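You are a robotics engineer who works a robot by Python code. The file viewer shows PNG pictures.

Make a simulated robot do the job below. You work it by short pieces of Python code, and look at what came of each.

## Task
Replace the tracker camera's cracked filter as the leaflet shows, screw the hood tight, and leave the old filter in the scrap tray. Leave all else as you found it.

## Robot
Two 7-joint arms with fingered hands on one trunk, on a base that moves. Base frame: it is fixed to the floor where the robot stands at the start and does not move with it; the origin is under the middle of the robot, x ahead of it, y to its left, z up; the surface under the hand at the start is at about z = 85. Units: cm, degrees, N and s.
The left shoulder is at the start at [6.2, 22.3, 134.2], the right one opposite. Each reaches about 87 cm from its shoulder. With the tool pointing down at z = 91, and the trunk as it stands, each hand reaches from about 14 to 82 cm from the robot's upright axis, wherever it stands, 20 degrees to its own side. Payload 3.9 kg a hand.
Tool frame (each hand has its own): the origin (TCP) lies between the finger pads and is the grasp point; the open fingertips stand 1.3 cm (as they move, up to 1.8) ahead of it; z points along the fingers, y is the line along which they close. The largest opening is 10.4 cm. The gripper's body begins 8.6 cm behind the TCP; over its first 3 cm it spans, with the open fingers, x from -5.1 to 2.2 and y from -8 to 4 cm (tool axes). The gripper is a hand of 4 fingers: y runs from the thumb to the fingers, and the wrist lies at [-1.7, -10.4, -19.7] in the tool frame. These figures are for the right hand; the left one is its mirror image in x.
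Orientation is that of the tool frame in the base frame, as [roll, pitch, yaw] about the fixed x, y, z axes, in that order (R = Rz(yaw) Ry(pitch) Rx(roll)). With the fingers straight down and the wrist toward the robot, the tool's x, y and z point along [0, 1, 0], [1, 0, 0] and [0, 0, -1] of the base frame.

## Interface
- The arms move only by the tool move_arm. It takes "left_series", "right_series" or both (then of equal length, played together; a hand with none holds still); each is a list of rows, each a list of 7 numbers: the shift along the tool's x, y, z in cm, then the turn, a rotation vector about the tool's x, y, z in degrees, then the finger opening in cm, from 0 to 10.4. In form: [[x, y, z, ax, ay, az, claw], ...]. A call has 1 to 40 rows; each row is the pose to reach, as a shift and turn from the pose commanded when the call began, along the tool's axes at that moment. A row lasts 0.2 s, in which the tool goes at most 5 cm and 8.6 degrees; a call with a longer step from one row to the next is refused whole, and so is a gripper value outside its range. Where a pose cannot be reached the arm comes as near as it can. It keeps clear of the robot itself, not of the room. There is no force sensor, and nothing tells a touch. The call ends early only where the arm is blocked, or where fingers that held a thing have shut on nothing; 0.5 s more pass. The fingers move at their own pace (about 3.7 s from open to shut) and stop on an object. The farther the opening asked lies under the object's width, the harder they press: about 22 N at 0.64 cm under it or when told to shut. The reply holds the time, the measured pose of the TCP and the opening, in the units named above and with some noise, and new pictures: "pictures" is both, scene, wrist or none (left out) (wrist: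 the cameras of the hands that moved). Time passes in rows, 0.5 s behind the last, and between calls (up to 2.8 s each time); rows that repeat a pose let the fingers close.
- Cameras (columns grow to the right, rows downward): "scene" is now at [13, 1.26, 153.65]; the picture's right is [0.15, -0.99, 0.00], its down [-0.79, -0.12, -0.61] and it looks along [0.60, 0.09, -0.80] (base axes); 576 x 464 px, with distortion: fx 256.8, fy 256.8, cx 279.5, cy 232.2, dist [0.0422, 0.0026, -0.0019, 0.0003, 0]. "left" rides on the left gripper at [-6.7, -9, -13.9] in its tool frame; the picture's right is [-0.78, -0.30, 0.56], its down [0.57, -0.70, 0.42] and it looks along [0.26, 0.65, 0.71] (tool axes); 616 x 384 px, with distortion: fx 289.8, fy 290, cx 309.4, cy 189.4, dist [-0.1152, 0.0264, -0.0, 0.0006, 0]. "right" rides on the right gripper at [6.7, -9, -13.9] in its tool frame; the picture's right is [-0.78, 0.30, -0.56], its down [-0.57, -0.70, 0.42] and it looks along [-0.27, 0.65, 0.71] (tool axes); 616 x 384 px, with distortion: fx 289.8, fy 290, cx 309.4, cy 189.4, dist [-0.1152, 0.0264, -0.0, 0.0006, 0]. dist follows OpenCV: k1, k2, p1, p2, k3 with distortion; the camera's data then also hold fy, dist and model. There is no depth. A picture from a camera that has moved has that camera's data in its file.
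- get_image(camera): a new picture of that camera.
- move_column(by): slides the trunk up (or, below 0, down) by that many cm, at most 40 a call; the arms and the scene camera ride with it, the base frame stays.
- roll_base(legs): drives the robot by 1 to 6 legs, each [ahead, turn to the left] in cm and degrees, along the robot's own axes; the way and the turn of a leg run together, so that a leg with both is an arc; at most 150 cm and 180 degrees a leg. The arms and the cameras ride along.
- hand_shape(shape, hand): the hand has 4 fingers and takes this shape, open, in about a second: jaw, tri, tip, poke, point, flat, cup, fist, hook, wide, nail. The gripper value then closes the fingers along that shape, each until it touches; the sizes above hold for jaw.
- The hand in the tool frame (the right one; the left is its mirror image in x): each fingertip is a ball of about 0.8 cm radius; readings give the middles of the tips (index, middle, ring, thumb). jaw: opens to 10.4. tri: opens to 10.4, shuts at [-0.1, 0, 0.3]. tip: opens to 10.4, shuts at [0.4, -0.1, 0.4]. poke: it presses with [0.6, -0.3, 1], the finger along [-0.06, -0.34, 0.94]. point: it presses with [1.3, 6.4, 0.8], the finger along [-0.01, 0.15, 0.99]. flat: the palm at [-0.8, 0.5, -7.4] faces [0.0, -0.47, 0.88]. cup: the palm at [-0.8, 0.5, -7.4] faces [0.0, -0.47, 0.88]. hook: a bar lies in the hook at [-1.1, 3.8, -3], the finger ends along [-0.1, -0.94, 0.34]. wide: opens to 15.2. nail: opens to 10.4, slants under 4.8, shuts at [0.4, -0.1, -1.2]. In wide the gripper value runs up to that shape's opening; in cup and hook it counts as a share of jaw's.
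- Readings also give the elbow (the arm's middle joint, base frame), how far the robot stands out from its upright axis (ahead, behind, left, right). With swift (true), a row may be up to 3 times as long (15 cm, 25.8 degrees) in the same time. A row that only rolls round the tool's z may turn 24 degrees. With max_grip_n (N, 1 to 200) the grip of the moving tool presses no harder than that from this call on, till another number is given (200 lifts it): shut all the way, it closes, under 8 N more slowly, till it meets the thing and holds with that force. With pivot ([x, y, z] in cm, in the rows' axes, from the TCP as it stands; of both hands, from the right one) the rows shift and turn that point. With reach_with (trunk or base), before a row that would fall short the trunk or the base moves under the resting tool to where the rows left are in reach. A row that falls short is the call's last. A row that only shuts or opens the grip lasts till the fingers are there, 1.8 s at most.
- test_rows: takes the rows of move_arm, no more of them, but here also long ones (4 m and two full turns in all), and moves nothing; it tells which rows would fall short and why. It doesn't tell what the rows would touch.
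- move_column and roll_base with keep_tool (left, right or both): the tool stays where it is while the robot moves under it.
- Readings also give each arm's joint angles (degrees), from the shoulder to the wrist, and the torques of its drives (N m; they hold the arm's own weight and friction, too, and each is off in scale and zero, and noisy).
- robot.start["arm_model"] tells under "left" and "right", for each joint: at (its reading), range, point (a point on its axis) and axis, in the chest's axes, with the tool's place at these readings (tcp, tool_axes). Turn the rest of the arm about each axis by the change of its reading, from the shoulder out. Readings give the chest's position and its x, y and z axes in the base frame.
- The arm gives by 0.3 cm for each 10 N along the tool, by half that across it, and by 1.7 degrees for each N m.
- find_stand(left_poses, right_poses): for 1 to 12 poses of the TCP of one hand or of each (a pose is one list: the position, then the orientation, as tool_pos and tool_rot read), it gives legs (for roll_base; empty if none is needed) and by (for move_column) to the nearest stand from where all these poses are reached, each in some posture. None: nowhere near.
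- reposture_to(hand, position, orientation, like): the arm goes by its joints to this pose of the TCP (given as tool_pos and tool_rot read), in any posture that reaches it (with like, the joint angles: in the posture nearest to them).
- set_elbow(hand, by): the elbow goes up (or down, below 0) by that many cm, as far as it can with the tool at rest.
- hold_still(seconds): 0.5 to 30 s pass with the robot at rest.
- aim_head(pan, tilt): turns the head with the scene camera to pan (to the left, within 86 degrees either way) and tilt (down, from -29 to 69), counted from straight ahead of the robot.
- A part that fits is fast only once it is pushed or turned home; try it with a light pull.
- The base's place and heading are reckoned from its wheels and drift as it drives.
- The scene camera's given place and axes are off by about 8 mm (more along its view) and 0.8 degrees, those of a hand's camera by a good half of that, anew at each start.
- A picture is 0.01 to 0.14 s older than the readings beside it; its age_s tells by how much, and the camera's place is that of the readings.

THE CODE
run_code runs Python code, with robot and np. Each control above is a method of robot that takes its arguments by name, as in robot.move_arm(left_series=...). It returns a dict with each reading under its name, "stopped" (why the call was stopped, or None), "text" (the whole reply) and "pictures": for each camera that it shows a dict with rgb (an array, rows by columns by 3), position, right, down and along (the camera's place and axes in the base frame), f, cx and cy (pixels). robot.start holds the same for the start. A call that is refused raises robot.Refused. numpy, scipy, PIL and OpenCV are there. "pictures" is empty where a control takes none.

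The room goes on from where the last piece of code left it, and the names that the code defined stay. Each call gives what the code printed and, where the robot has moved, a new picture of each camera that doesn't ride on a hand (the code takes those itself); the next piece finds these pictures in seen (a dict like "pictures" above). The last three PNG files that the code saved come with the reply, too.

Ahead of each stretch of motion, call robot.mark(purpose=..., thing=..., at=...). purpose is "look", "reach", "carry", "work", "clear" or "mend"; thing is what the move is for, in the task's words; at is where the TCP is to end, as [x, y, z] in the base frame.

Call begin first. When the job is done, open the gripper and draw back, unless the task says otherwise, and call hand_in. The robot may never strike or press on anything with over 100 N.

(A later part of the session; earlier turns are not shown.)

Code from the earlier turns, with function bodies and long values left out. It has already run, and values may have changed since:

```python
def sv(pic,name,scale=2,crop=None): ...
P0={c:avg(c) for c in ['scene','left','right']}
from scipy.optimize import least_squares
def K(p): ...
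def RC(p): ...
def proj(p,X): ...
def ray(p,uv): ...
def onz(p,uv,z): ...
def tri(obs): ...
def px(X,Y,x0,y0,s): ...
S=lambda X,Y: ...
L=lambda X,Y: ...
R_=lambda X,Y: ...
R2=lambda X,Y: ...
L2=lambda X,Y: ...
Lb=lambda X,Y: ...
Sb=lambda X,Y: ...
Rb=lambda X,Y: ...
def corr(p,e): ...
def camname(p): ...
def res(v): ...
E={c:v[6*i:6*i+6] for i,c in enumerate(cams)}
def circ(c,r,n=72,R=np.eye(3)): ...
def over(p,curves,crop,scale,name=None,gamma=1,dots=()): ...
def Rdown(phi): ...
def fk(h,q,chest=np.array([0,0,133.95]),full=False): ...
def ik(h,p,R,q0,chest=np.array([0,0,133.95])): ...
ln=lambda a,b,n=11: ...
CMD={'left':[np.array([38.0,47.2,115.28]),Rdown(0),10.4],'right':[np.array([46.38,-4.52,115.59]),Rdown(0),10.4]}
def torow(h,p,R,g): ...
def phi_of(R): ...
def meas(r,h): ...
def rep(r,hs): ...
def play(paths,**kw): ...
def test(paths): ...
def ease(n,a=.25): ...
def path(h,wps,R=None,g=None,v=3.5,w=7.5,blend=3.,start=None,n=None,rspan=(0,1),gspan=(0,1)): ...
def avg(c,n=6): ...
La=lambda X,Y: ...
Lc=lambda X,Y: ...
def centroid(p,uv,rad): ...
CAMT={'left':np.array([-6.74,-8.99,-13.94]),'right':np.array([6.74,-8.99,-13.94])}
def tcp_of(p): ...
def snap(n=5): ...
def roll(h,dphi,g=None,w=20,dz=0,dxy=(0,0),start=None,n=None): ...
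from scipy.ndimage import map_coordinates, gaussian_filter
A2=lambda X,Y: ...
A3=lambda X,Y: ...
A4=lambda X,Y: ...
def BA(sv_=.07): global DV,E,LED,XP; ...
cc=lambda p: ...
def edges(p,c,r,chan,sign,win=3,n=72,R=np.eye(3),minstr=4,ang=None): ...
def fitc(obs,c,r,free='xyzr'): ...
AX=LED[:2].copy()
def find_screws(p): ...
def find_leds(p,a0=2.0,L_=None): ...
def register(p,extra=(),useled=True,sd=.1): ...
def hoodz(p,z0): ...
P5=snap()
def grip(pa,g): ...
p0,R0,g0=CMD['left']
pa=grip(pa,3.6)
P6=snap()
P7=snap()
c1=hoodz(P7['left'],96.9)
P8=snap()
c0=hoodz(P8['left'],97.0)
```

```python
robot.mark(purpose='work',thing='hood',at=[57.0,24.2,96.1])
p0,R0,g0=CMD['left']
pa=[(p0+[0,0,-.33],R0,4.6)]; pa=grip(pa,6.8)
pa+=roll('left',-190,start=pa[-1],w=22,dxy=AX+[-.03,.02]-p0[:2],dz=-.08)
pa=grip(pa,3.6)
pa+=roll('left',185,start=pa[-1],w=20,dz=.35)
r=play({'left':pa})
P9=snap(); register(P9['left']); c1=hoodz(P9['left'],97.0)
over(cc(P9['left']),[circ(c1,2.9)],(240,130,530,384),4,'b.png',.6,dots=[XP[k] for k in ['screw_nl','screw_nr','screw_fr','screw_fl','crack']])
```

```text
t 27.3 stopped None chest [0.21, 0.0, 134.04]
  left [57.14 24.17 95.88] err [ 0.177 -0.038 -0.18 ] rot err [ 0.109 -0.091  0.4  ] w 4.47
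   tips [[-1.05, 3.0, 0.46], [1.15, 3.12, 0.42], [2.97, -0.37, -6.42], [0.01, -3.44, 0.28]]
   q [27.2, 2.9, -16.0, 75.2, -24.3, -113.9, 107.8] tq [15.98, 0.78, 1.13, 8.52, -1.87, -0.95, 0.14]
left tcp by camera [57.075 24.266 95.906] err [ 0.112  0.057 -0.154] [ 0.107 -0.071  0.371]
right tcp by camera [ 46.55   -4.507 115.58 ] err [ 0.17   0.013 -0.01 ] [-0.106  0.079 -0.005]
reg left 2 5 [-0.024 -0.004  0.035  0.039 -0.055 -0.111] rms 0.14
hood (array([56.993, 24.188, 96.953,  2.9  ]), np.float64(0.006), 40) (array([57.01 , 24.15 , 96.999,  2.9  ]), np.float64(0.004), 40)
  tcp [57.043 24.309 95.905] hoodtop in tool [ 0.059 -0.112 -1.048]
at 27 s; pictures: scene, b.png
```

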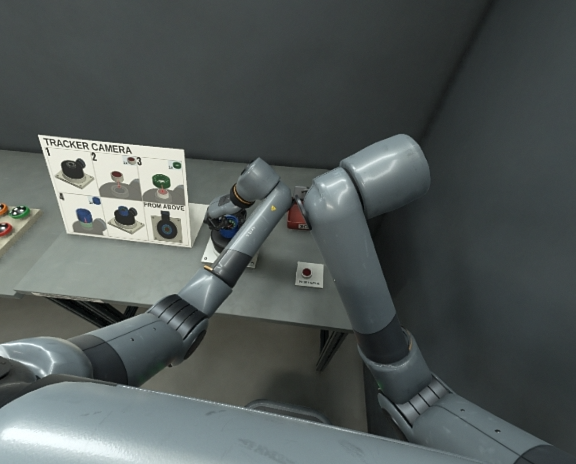

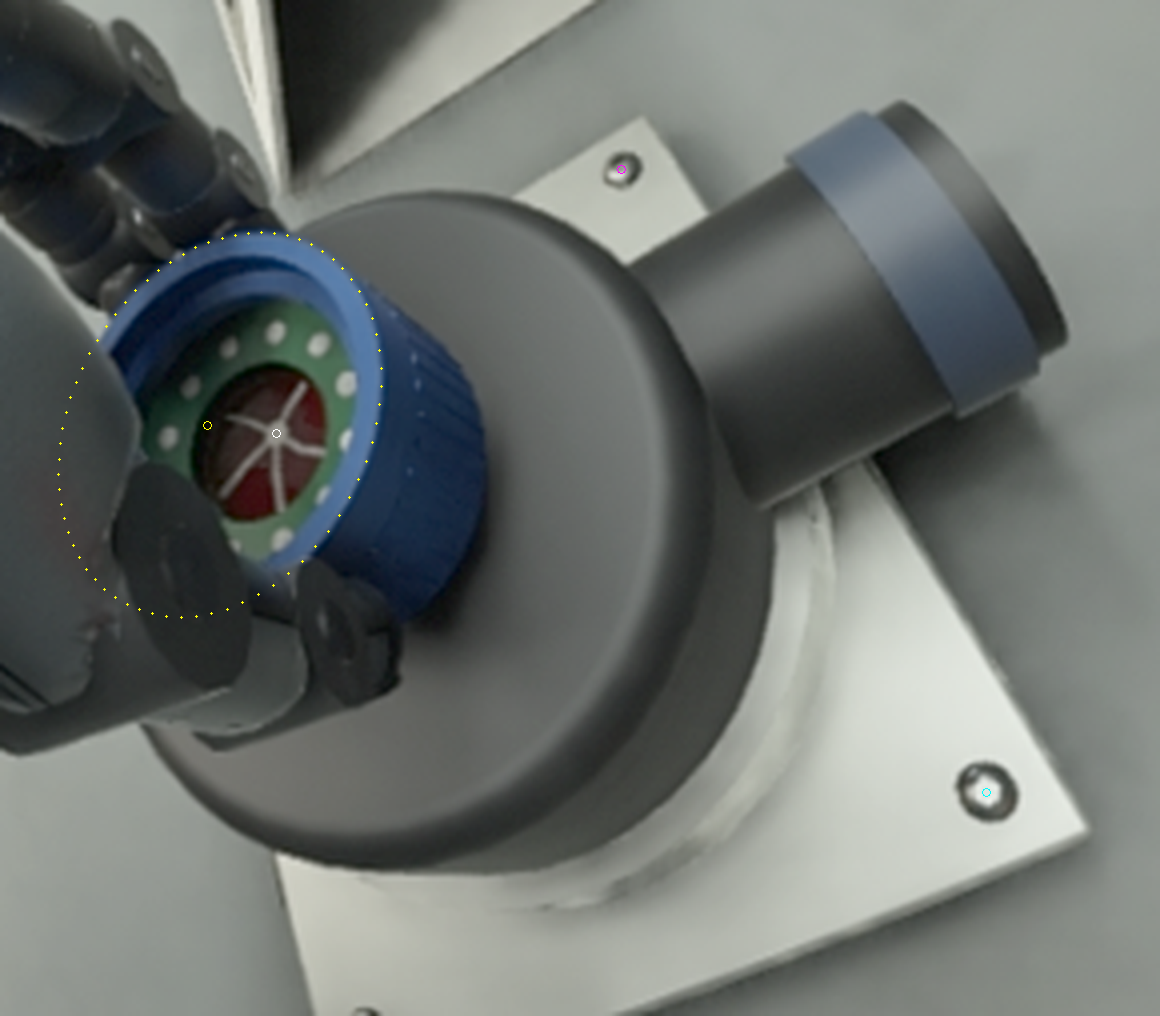

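```python
robot.mark(purpose='work',thing='hood',at=[57.0,24.2,96.15])
p0,R0,g0=CMD['left']
pa=[(p0+[0,0,-.22],R0,4.6)]; pa=grip(pa,6.8)
pa+=roll('left',-185,start=pa[-1],w=22,dxy=AX+[-.03,.02]-p0[:2],dz=-.04)
pa=grip(pa,3.6)
pa+=roll('left',185,start=pa[-1],w=20,dz=.35,dxy=[-.06,0.03])
r=play({'left':pa})
P10=snap(); register(P10['left']); c1=hoodz(P10['left'],97.1)
over(cc(P10['left']),[circ(c1,2.9)],(240,130,530,384),4,'b.png',.6,dots=[XP[k] for k in ['screw_nl','screw_nr','screw_fr','screw_fl','crack']])
```

```text
t 34.6 stopped None chest [0.24, -0.02, 134.15]
  left [57.1  24.19 95.99] err [ 0.197 -0.048 -0.16 ] rot err [-0.009  0.1    0.2  ] w 4.56
   tips [[-0.97, 3.11, 0.45], [1.15, 3.12, 0.42], [2.94, -0.5, -6.42], [-0.13, -3.44, 0.3]]
   q [27.3, 4.1, -17.4, 76.0, -22.3, -114.8, 108.6] tq [15.81, 1.39, 2.14, 8.39, -2.45, -1.75, 0.07]
left tcp by camera [56.99  24.179 95.95 ] err [ 0.086 -0.06  -0.2  ] [-0.001  0.078  0.299]
right tcp by camera [ 46.551  -4.427 115.516] err [ 0.171  0.093 -0.074] [0.102 0.143 0.052]
reg left 2 5 [-0.018 -0.046 -0.007  0.071 -0.014  0.044] rms 0.12
hood (array([56.993, 24.188, 97.018,  2.9  ]), np.float64(0.005), 41) (array([56.992, 24.18 , 97.026,  2.9  ]), np.float64(0.004), 41)
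  tcp [57.005 24.234 95.994] hoodtop in tool [ 0.018 -0.043 -1.024]
at 35 s; pictures: scene, b.png
```

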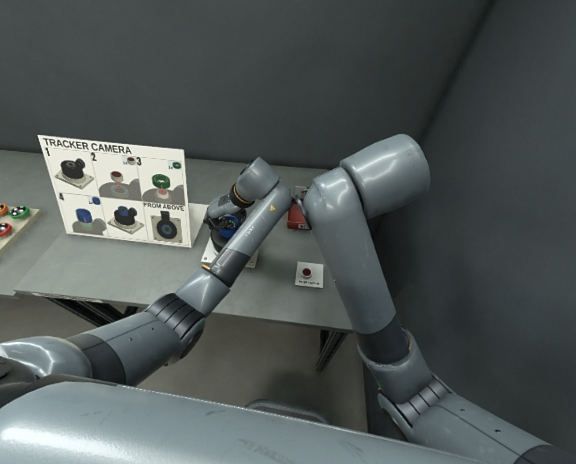

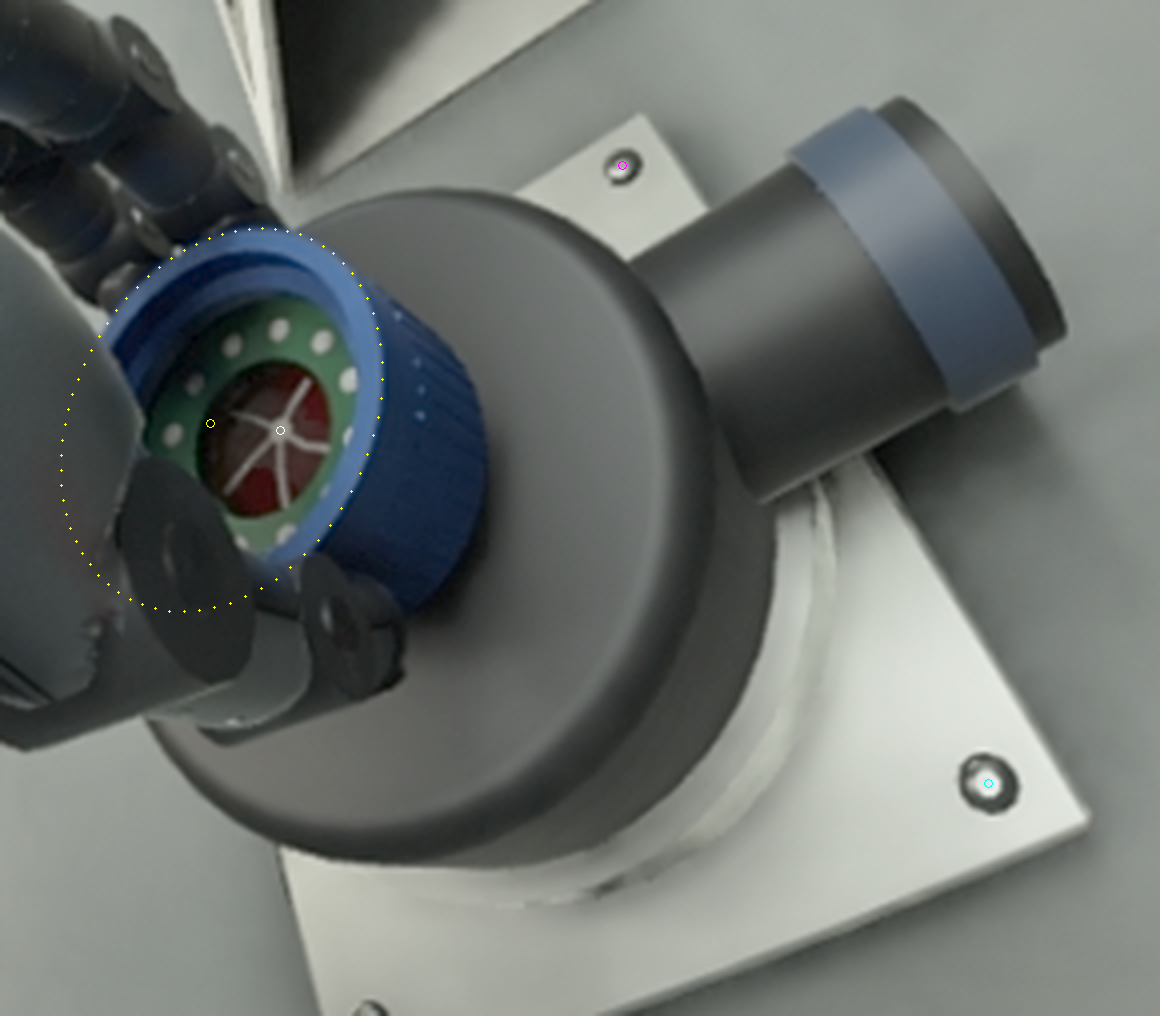

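```python
def unscrew():
    p0,R0,g0=CMD['left']
    robot.mark(purpose='work',thing='hood',at=[57.0,24.2,round(float(p0[2]+.075),2)])
    pa=[(p0+[0,0,-.22],R0,4.6)]; pa=grip(pa,6.8)
    pa+=roll('left',-185,start=pa[-1],w=22,dxy=AX+[-.03,.02]-p0[:2],dz=-.055)
    pa=grip(pa,3.6)
    pa+=roll('left',185,start=pa[-1],w=20,dz=.35,dxy=[-.06,0.03])
    return play({'left':pa})
r=unscrew()
P11=snap(); register(P11['left']); c1=hoodz(P11['left'],97.15)
over(cc(P11['left']),[circ(c1,2.9)],(240,130,530,384),4,'b.png',.6,dots=[XP[k] for k in ['screw_nl','screw_nr','screw_fr','screw_fl','crack']])
```

```text
t 41.8 stopped None chest [0.17, 0.06, 133.99]
  left [57.1  24.21 95.98] err [ 0.197 -0.028 -0.245] rot err [-0.199 -0.018  0.1  ] w 4.55
   tips [[-0.97, 3.11, 0.45], [1.15, 3.12, 0.42], [2.94, -0.5, -6.42], [0.0, -3.37, 0.26]]
   q [27.2, 4.7, -17.9, 76.4, -21.4, -114.9, 108.8] tq [17.56, 1.48, 1.96, 9.33, -2.4, -0.58, 0.22]
left tcp by camera [56.995 24.167 95.896] err [ 0.092 -0.071 -0.329] [-0.191 -0.121  0.113]
right tcp by camera [ 46.514  -4.43  115.528] err [ 0.134  0.09  -0.062] [0.09  0.134 0.054]
reg left 2 4 [-0.132 -0.112 -0.018  0.013 -0.03  -0.006] rms 0.06
hood (array([56.993, 24.188, 97.086,  2.9  ]), np.float64(0.006), 42) (array([56.984, 24.202, 97.068,  2.9  ]), np.float64(0.004), 42)
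  tcp [56.946 24.276 96.036] hoodtop in tool [-0.041 -0.094 -1.05 ]
at 42 s; pictures: scene, b.png
```

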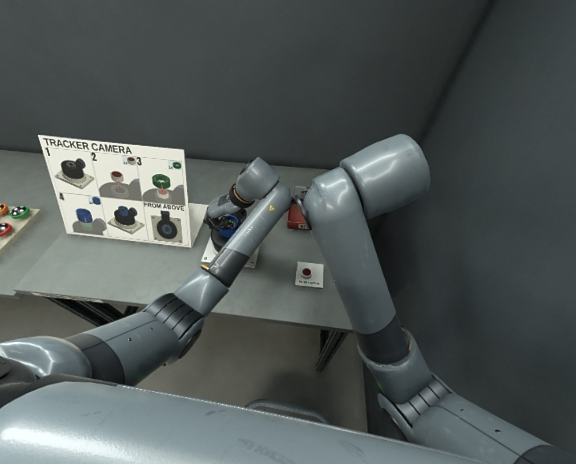

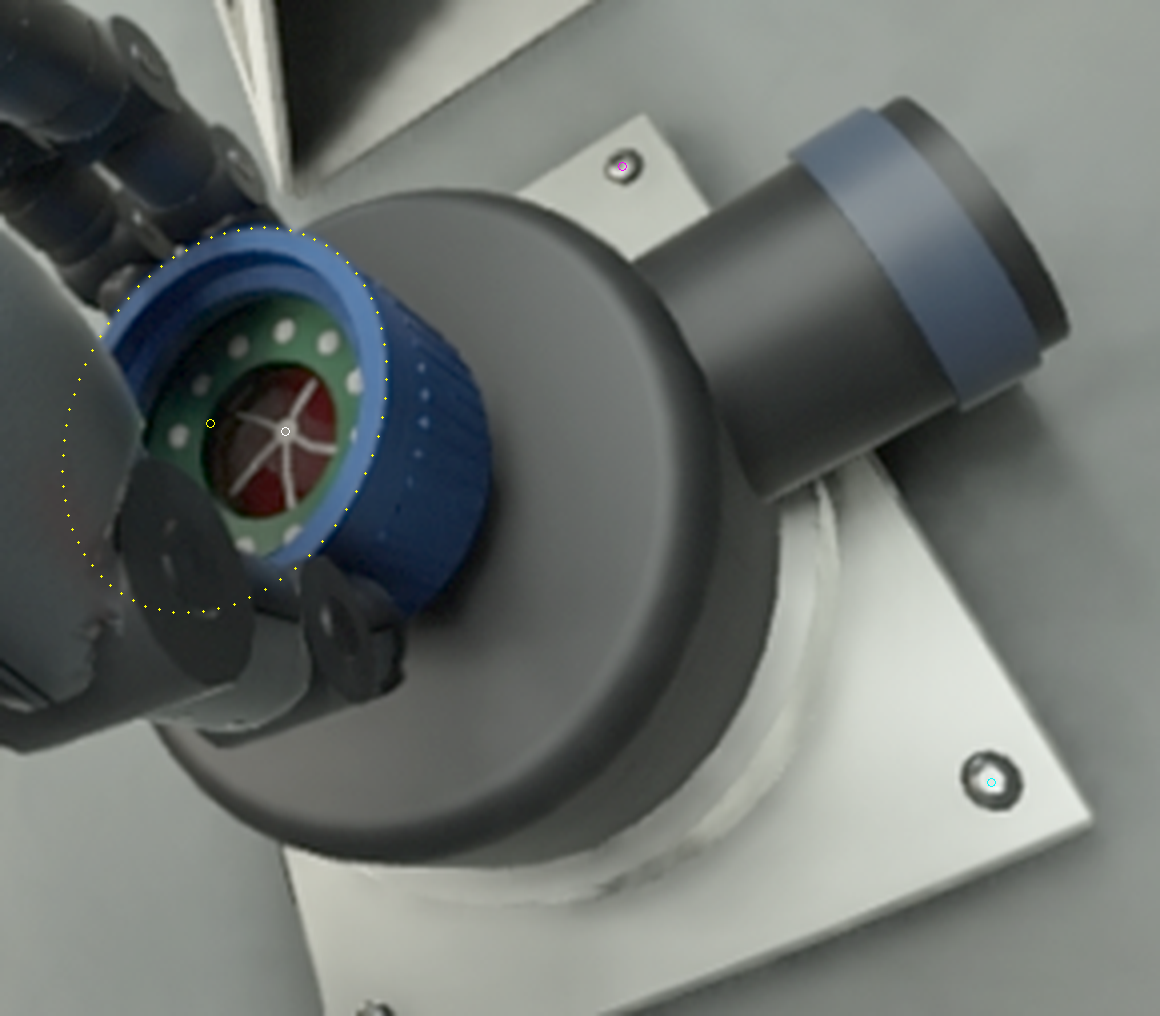

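```python
r=unscrew()
P12=snap(); register(P12['left']); c1=hoodz(P12['left'],97.25)
over(cc(P12['left']),[circ(c1,2.9)],(240,130,530,384),4,'b.png',.6,dots=[XP[k] for k in ['screw_nl','screw_nr','screw_fr','screw_fl','crack']])
```

```text
t 49.3 stopped None chest [0.11, -0.04, 134.0]
  left [56.73 24.15 96.38] err [-0.173 -0.088  0.08 ] rot err [-0.173 -0.316 -0.101] w 4.52
   tips [[-0.98, 3.12, 0.51], [1.15, 3.12, 0.42], [3.03, -0.39, -6.31], [-0.11, -3.45, 0.34]]
   q [27.0, 4.2, -17.3, 77.0, -22.4, -115.0, 108.0] tq [14.93, 1.1, 2.26, 7.6, -1.41, -0.01, 0.16]
left tcp by camera [56.791 24.273 96.253] err [-0.112  0.034 -0.047] [-0.183 -0.232 -0.223]
right tcp by camera [ 46.481  -4.487 115.675] err [0.101 0.033 0.085] [-0.059 -0.054 -0.015]
reg left 2 2 [-0.058 -0.15  -0.045 -0.003 -0.068 -0.116] rms 0.22
hood (array([56.993, 24.188, 97.634,  2.9  ]), np.float64(0.064), 41) (array([56.864, 24.311, 97.476,  2.9  ]), np.float64(0.006), 41)
  tcp [56.824 24.373 96.388] hoodtop in tool [-0.158 -0.201 -1.245]
at 49 s; pictures: scene, b.png
```

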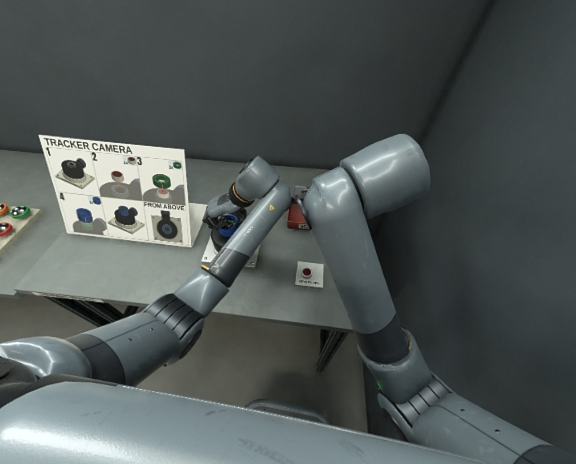

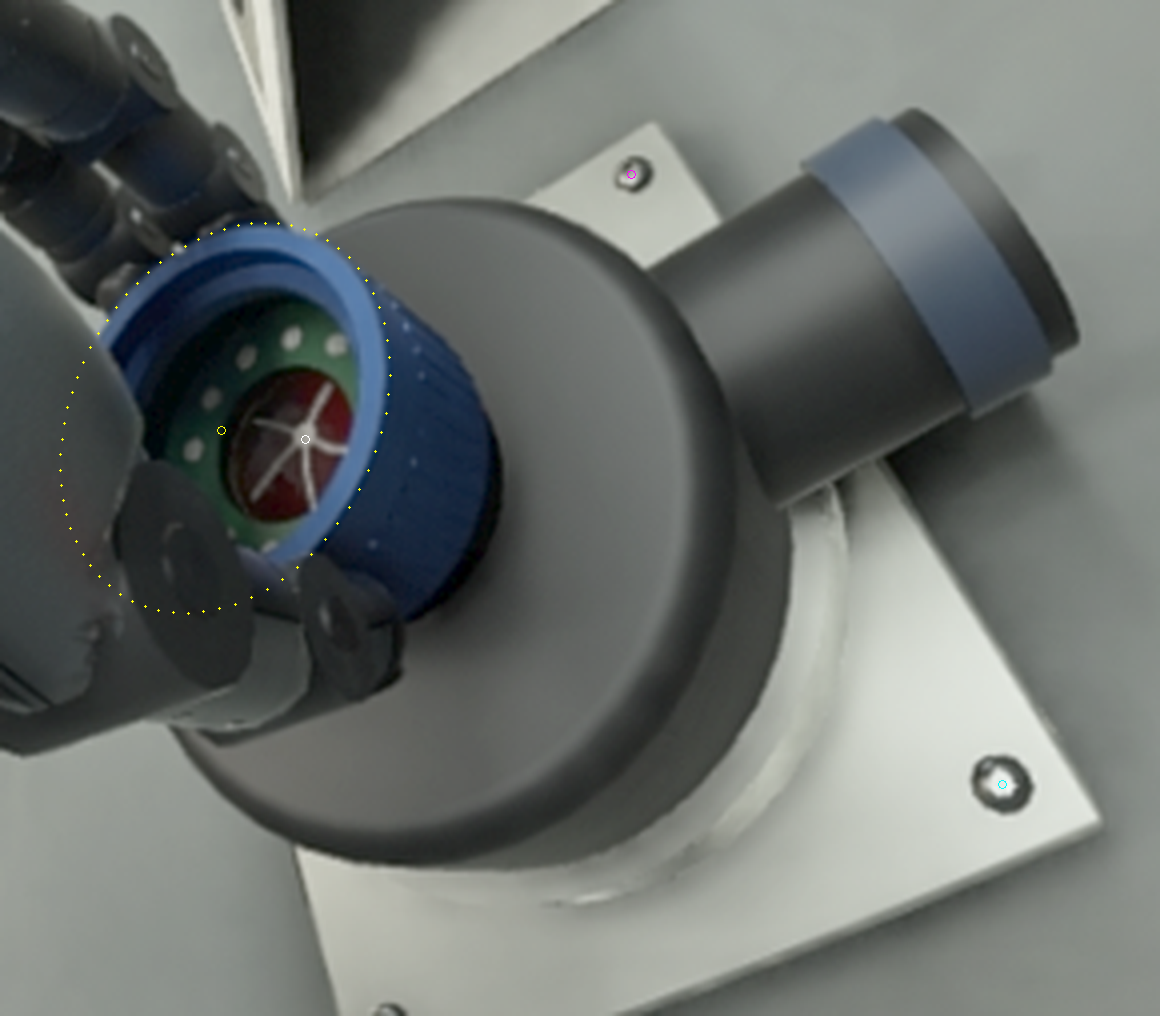

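```python
robot.mark(purpose='carry',thing='hood',at=[43,43,103])
p0,R0,g0=CMD['left']
r=play({'left':path('left',[p0+[.1,-.1,.4],p0+[.1,-.1,4.5]],v=1.3)})
P13=snap(); register(P13['left']);register(P13['right'])
over(cc(P13['left']),[],(240,130,530,384),5,'b.png',.6,dots=[XP[k] for k in ['screw_nl','screw_nr','screw_fr','screw_fl','crack']])
```

```text
t 50.6 stopped None chest [0.1, -0.02, 134.02]
  left [ 56.88  24.12 100.94] err [-0.123 -0.018  0.14 ] rot err [-0.174 -0.316 -0.301] w 4.52
   tips [[-0.98, 3.12, 0.51], [1.15, 3.12, 0.42], [3.03, -0.39, -6.31], [-0.11, -3.45, 0.34]]
   q [29.0, -5.7, -5.3, 78.6, -39.1, -114.8, 96.2] tq [14.73, -0.25, -0.5, 7.85, -1.44, 0.06, 0.21]
left tcp by camera [ 56.833  24.185 100.698] err [-0.17   0.047 -0.102] [-0.16  -0.372 -0.276]
right tcp by camera [ 46.432  -4.458 115.647] err [0.052 0.062 0.057] [ 0.063  0.034 -0.085]
reg left 2 3 [-0.116 -0.016 -0.175  0.112  0.014 -0.112] rms 0.67
reg right 1 1 [ 0.012  0.104  0.009 -0.051  0.013 -0.043] rms 0.05
at 51 s; pictures: scene, b.png
```

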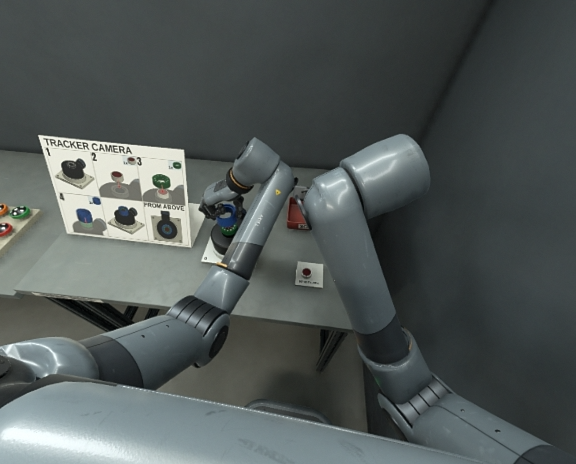

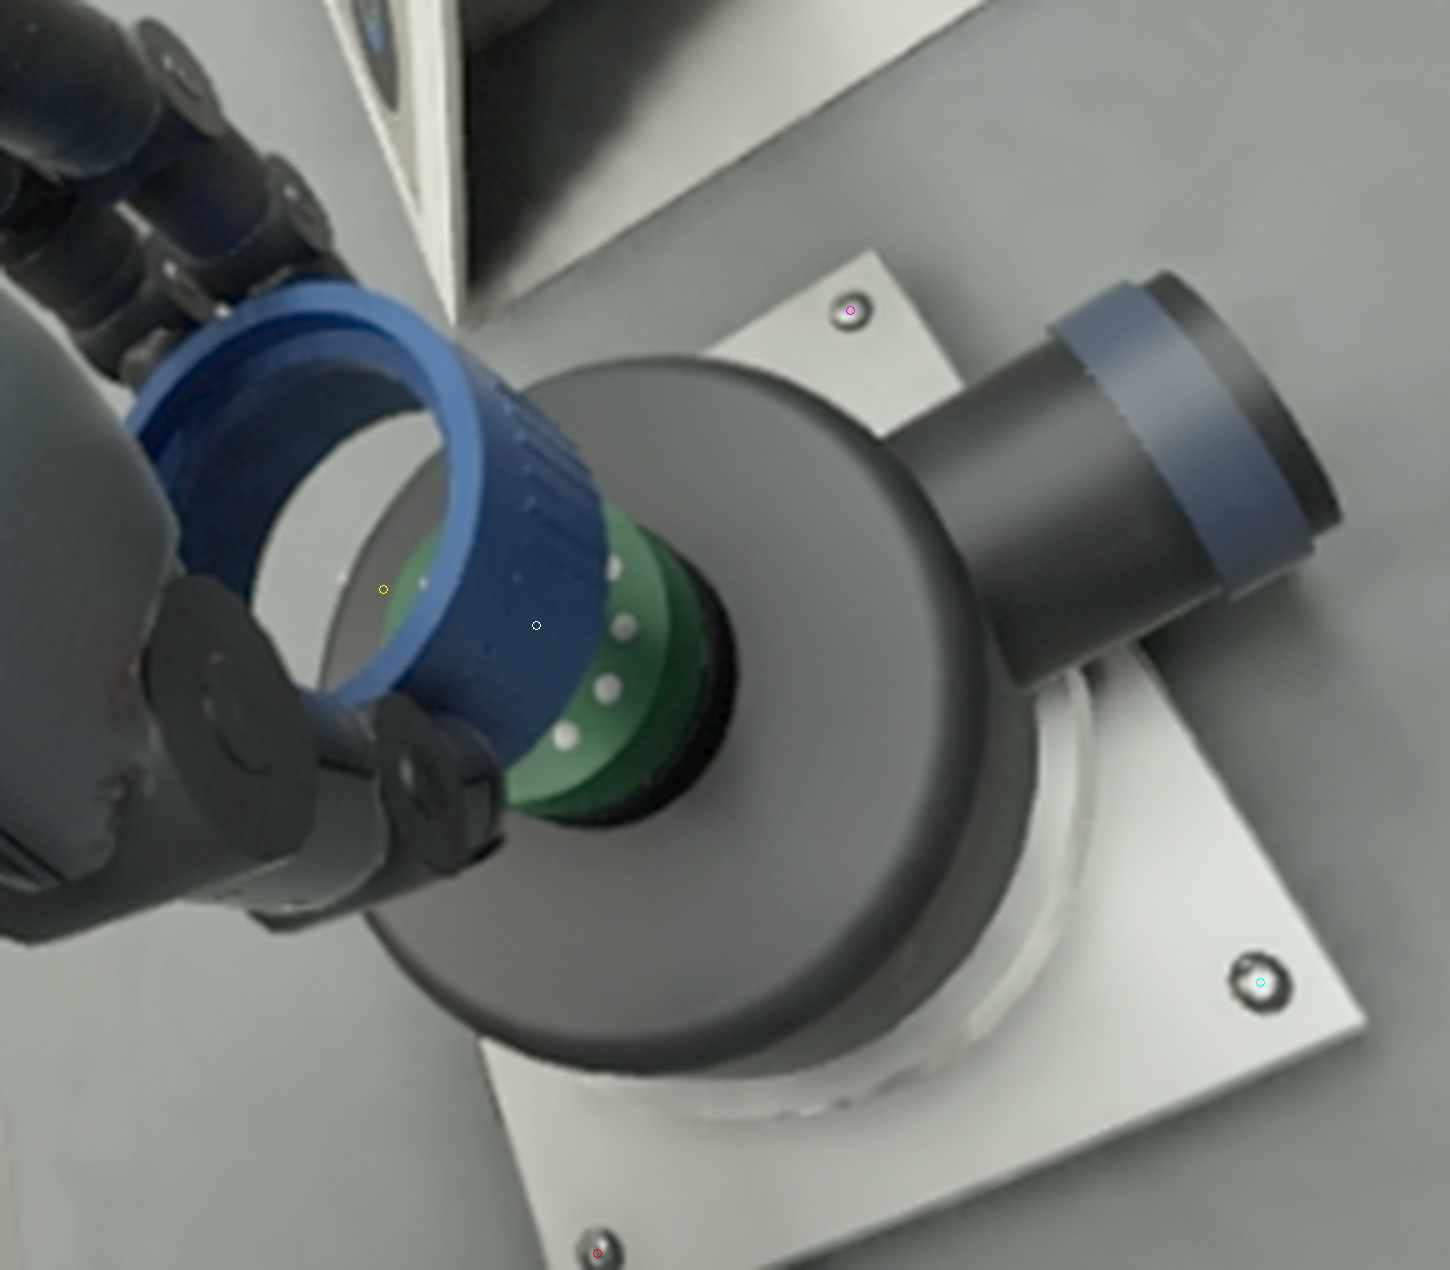

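```python
pl=path('left',[[47,42,102]],Rdown(-5))
pr=path('right',[[55.5,20.5,104],[57,24.2,100.5]],Rdown(40),6.5)
pr=[tuple(CMD['right'])]*9+pr
n=max(len(pl),len(pr)); pl2=pl+[pl[-1]]*(n-len(pl)); print(len(pl),len(pr))
test({'left':pl2,'right':pr})
ext=[(np.array([57,24.2,95.]),Rdown(40),5),(np.array([57,24.2,100.]),Rdown(40),5),(np.array([71,0,92.]),Rdown(40),5),(np.array([71,0,87.]),Rdown(40),5),(np.array([50,0,86.8]),Rdown(40),5)]
test({'left':pl2+[pl[-1]]*len(ext),'right':pr+ext})
ql=np.array(r['left_joint angles']); qr=np.array(r['right_joint angles'])
def skel(h,q):
    p,R,J=fk(h,q,full=True); return np.r_[ln(J[3],J[5]),ln(J[5],p+R@[0,3,-5]),ln(p-4*R[:,1],p+4*R[:,1]),[p+R@CAMT[h]]]
for a,b in zip(pl2,pr):
    ql,e1=ik('left',a[0],a[1],ql); qr,e2=ik('right',b[0],b[1],qr)
    print(np.linalg.norm(skel('left',ql)[:,None]-skel('right',qr)[None],axis=2).min().round(1),end=' ')
print(qr)
C=cc(P0['right'])
for z in (87.5,88,88.5): print(z,onz(C,[Rb(*q)[1] for q in [(578,48),(955,305),(843,562),(400,283)]],z)[:,:2].round(1).tolist())
print(onz(C,[Rb(*q)[1] for q in [(368,350),(790,612)]],85.05))
print('table edge',onz(C,[R2(*q)[1] for q in [(0,633),(330,766),(680,264),(510,766),(335,0)]],85.05))
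```

```text
17 22
every row is in reach
left fingertips at the last pose, as now bent (base frame): [[50.1, 40.8, 101.6], [50.2, 42.9, 101.6], [46.9, 45.1, 108.4], [43.6, 42.2, 101.7]]
right fingertips at the last pose, as now bent (base frame): [[60.8, 28.9, 100.3], [62.3, 27.2, 100.2], [63.8, 25.3, 100.6], [52.4, 20.4, 100.5]]
every row is in reach
left fingertips at the last pose, as now bent (base frame): [[50.1, 40.8, 101.6], [50.2, 42.9, 101.6], [46.9, 45.1, 108.4], [43.6, 42.2, 101.7]]
right fingertips at the last pose, as now bent (base frame): [[53.8, 4.7, 86.6], [55.3, 3.0, 86.5], [56.8, 1.1, 86.9], [45.4, -3.8, 86.8]]
19.1 19.7 20.3 21.0 21.9 22.9 24.2 25.8 27.2 27.3 26.5 25.3 24.3 23.7 23.0 22.0 20.6 18.7 16.9 15.8 15.3 15.1 [ 45.109 -19.698 -38.195  59.169   5.932 -64.885  18.135]
87.5 [[80.0, 9.1], [81.0, -6.1], [69.0, -6.9], [68.1, 8.4]]
88 [[79.5, 9.0], [80.5, -6.0], [68.7, -6.8], [67.7, 8.3]]
88.5 [[79.0, 9.0], [80.0, -5.9], [68.3, -6.7], [67.3, 8.2]]
[[67.206  8.141 85.05 ]
 [68.077 -6.662 85.05 ]]
table edge [[ 35.486  13.254  85.05 ]
 [ 36.487  -6.588  85.05 ]
 [101.423 -16.291  85.05 ]
 [ 40.845 -18.343  85.05 ]
 [ 99.514  36.663  85.05 ]]
at 51 s; pictures: scene
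```

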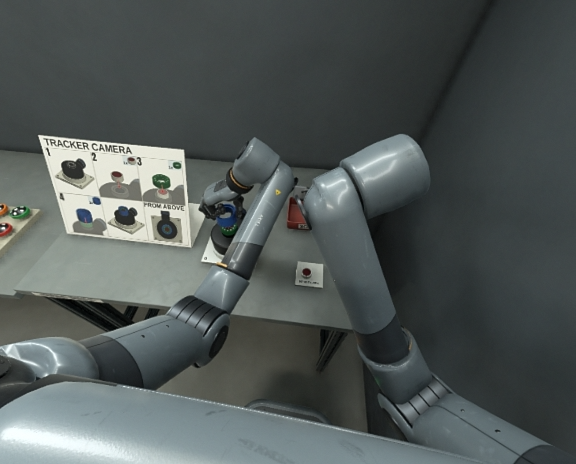

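```python
robot.mark(purpose='reach',thing='green lamp ring (left hand keeps the hood aside)',at=[57,24.2,95.3])
r=robot.hand_shape(shape='tri',hand='right')
r=play({'left':pl2,'right':pr})
P14=snap(8); register(P14['left']);register(P14['right'],sd=.2)
DOT=lambda:[XP[k] for k in ['screw_nl','screw_nr','screw_fr','screw_fl','crack']]
over(cc(P14['left']),[],(0,0,616,384),2.5,'a.png',.7,dots=DOT())
over(cc(P14['right']),[],(0,0,616,384),2.5,'b.png',.7,dots=DOT())
```

```text
t 56.4 stopped None chest [-0.01, 0.02, 134.02]
  left [ 47.09  42.07 102.09] err [0.09 0.07 0.09] rot err [-0.  -0.  -0.2] w 4.48
   tips [[-0.98, 3.12, 0.51], [1.15, 3.12, 0.42], [3.03, -0.39, -6.31], [-0.11, -3.45, 0.34]]
   q [-11.0, 33.1, 14.8, 122.0, 39.4, -76.7, -1.5] tq [7.14, 8.48, 5.85, 7.36, -0.69, 0.9, 0.13]
  right [ 56.94  24.11 100.55] err [-0.06 -0.09  0.05] rot err [-0.141  0.012 -0.   ] w 6.74
   tips [[1.04, 3.96, 0.39], [-1.09, 3.87, 0.43], [-2.97, -0.72, -5.51], [0.08, -4.0, 0.43]]
   q [60.7, -1.8, -65.7, 65.6, 31.5, -59.1, 39.7] tq [22.16, -1.83, 4.64, 6.08, -0.92, 0.69, -0.01]
left tcp by camera [ 46.963  42.136 101.968] err [-0.037  0.136 -0.032] [ 0.079  0.002 -0.201]
right tcp by camera [ 56.973  24.279 100.528] err [-0.027  0.079  0.028] [-0.314 -0.056 -0.053]
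reg left 3 15 [-0.036 -0.074  0.002  0.229 -0.047  0.046] rms 1.42
reg right 1 13 [ 0.362 -1.7    0.487 -5.524 -0.148  1.917] rms 2.27
at 56 s; pictures: scene, a.png, b.png
```

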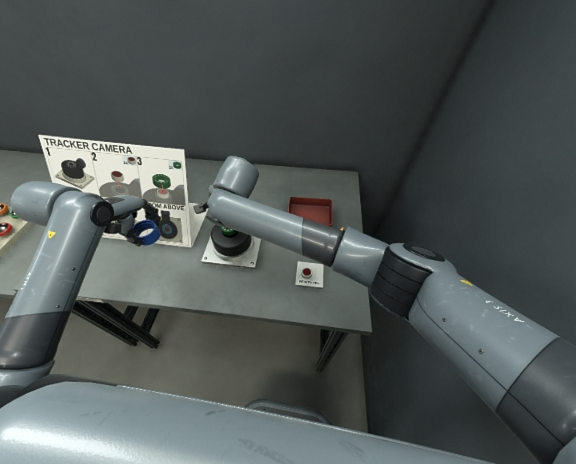

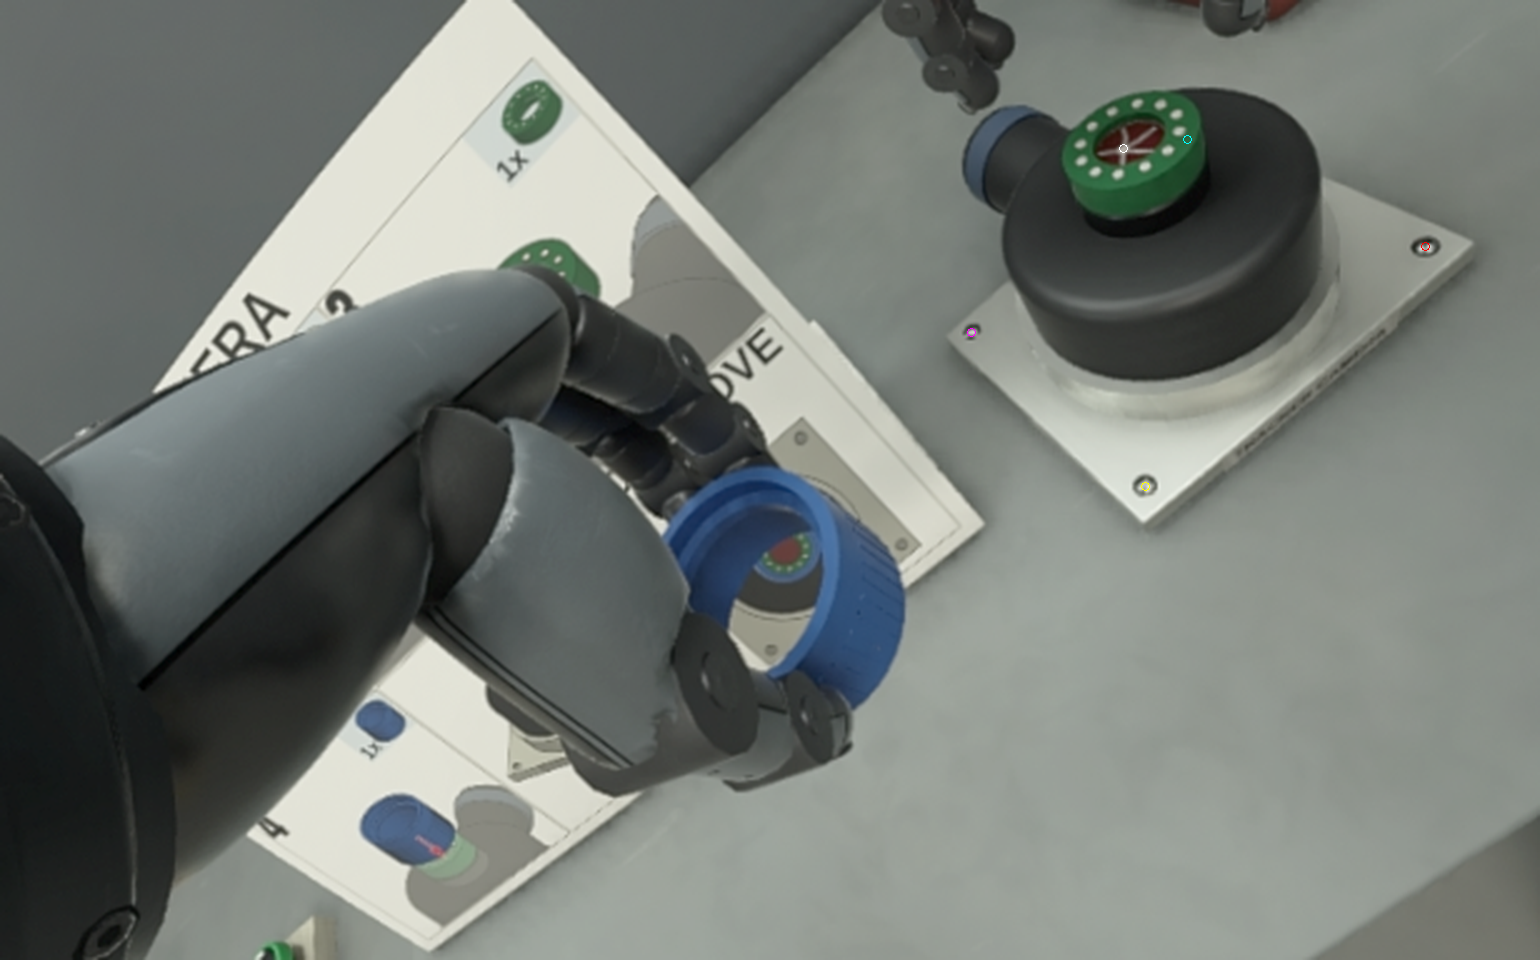

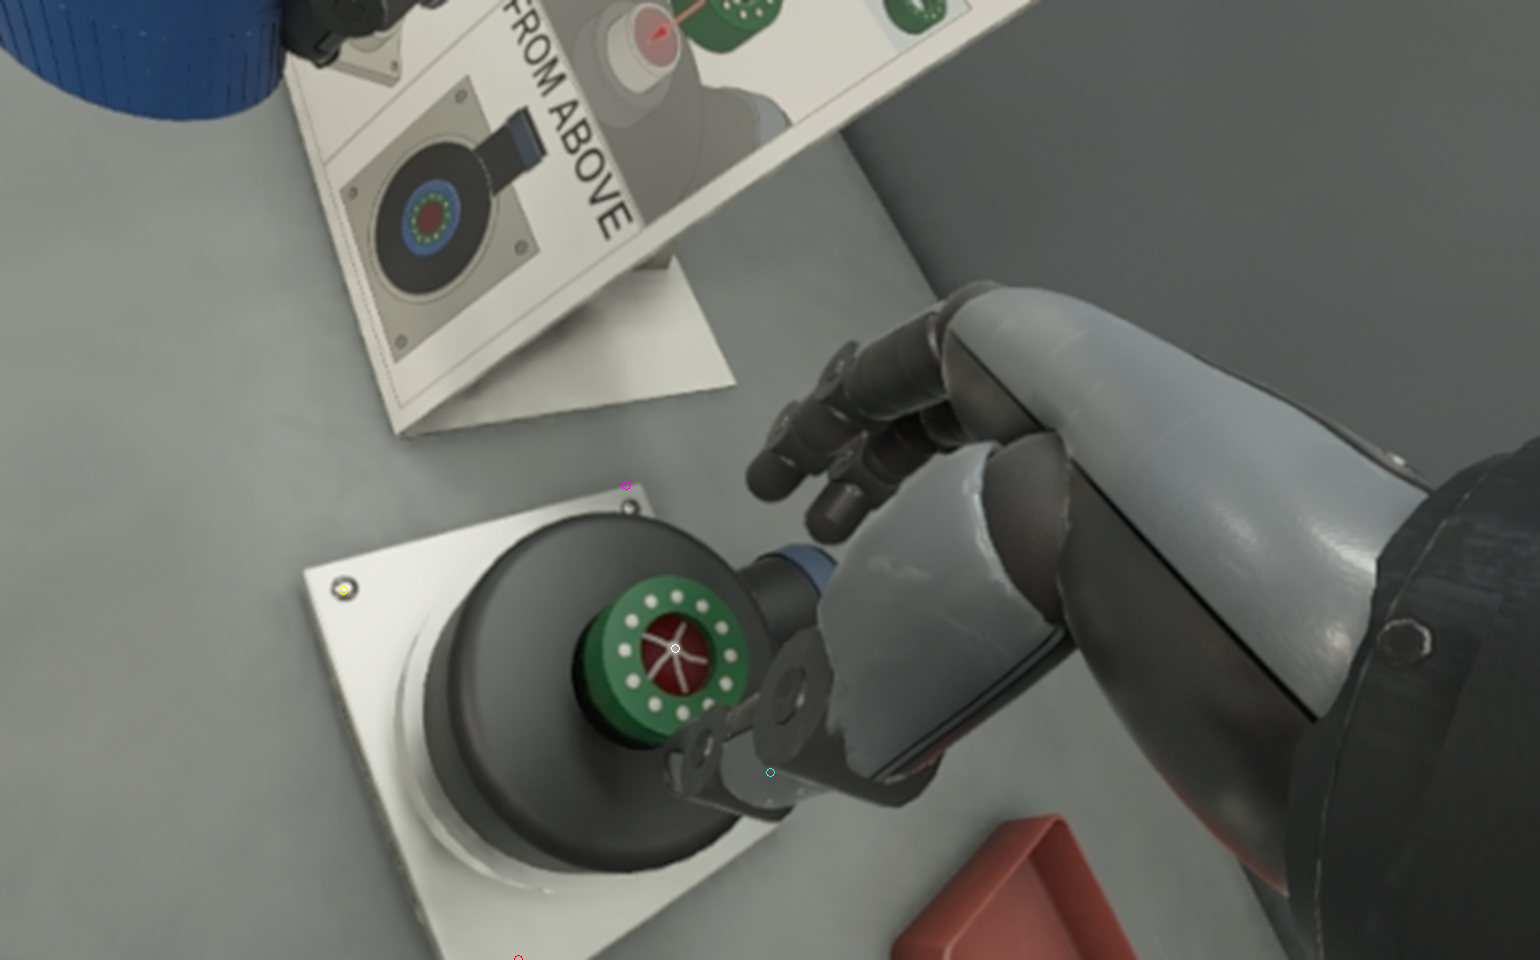

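```python
for h in ['left','right']: P14[h].pop('d',None)
over(cc(P14['right']),[],(110,140,330,384),6,'a.png',.7)
over(cc(P14['left']),[],(370,0,600,220),6,'b.png',.7)
over(cc(P14['right']),[],(110,0,330,180),6,'c.png',.8)
print(find_screws(P14['right']),find_screws(P14['left']))
```

```text
{'screw_nl': array([137.352, 234.881])} {'screw_nr': array([569.697,  98.135]), 'screw_nl': array([457.723, 193.96 ]), 'screw_fl': array([388.568, 132.252])}
at 56 s; pictures: a.png, b.png, c.png
```

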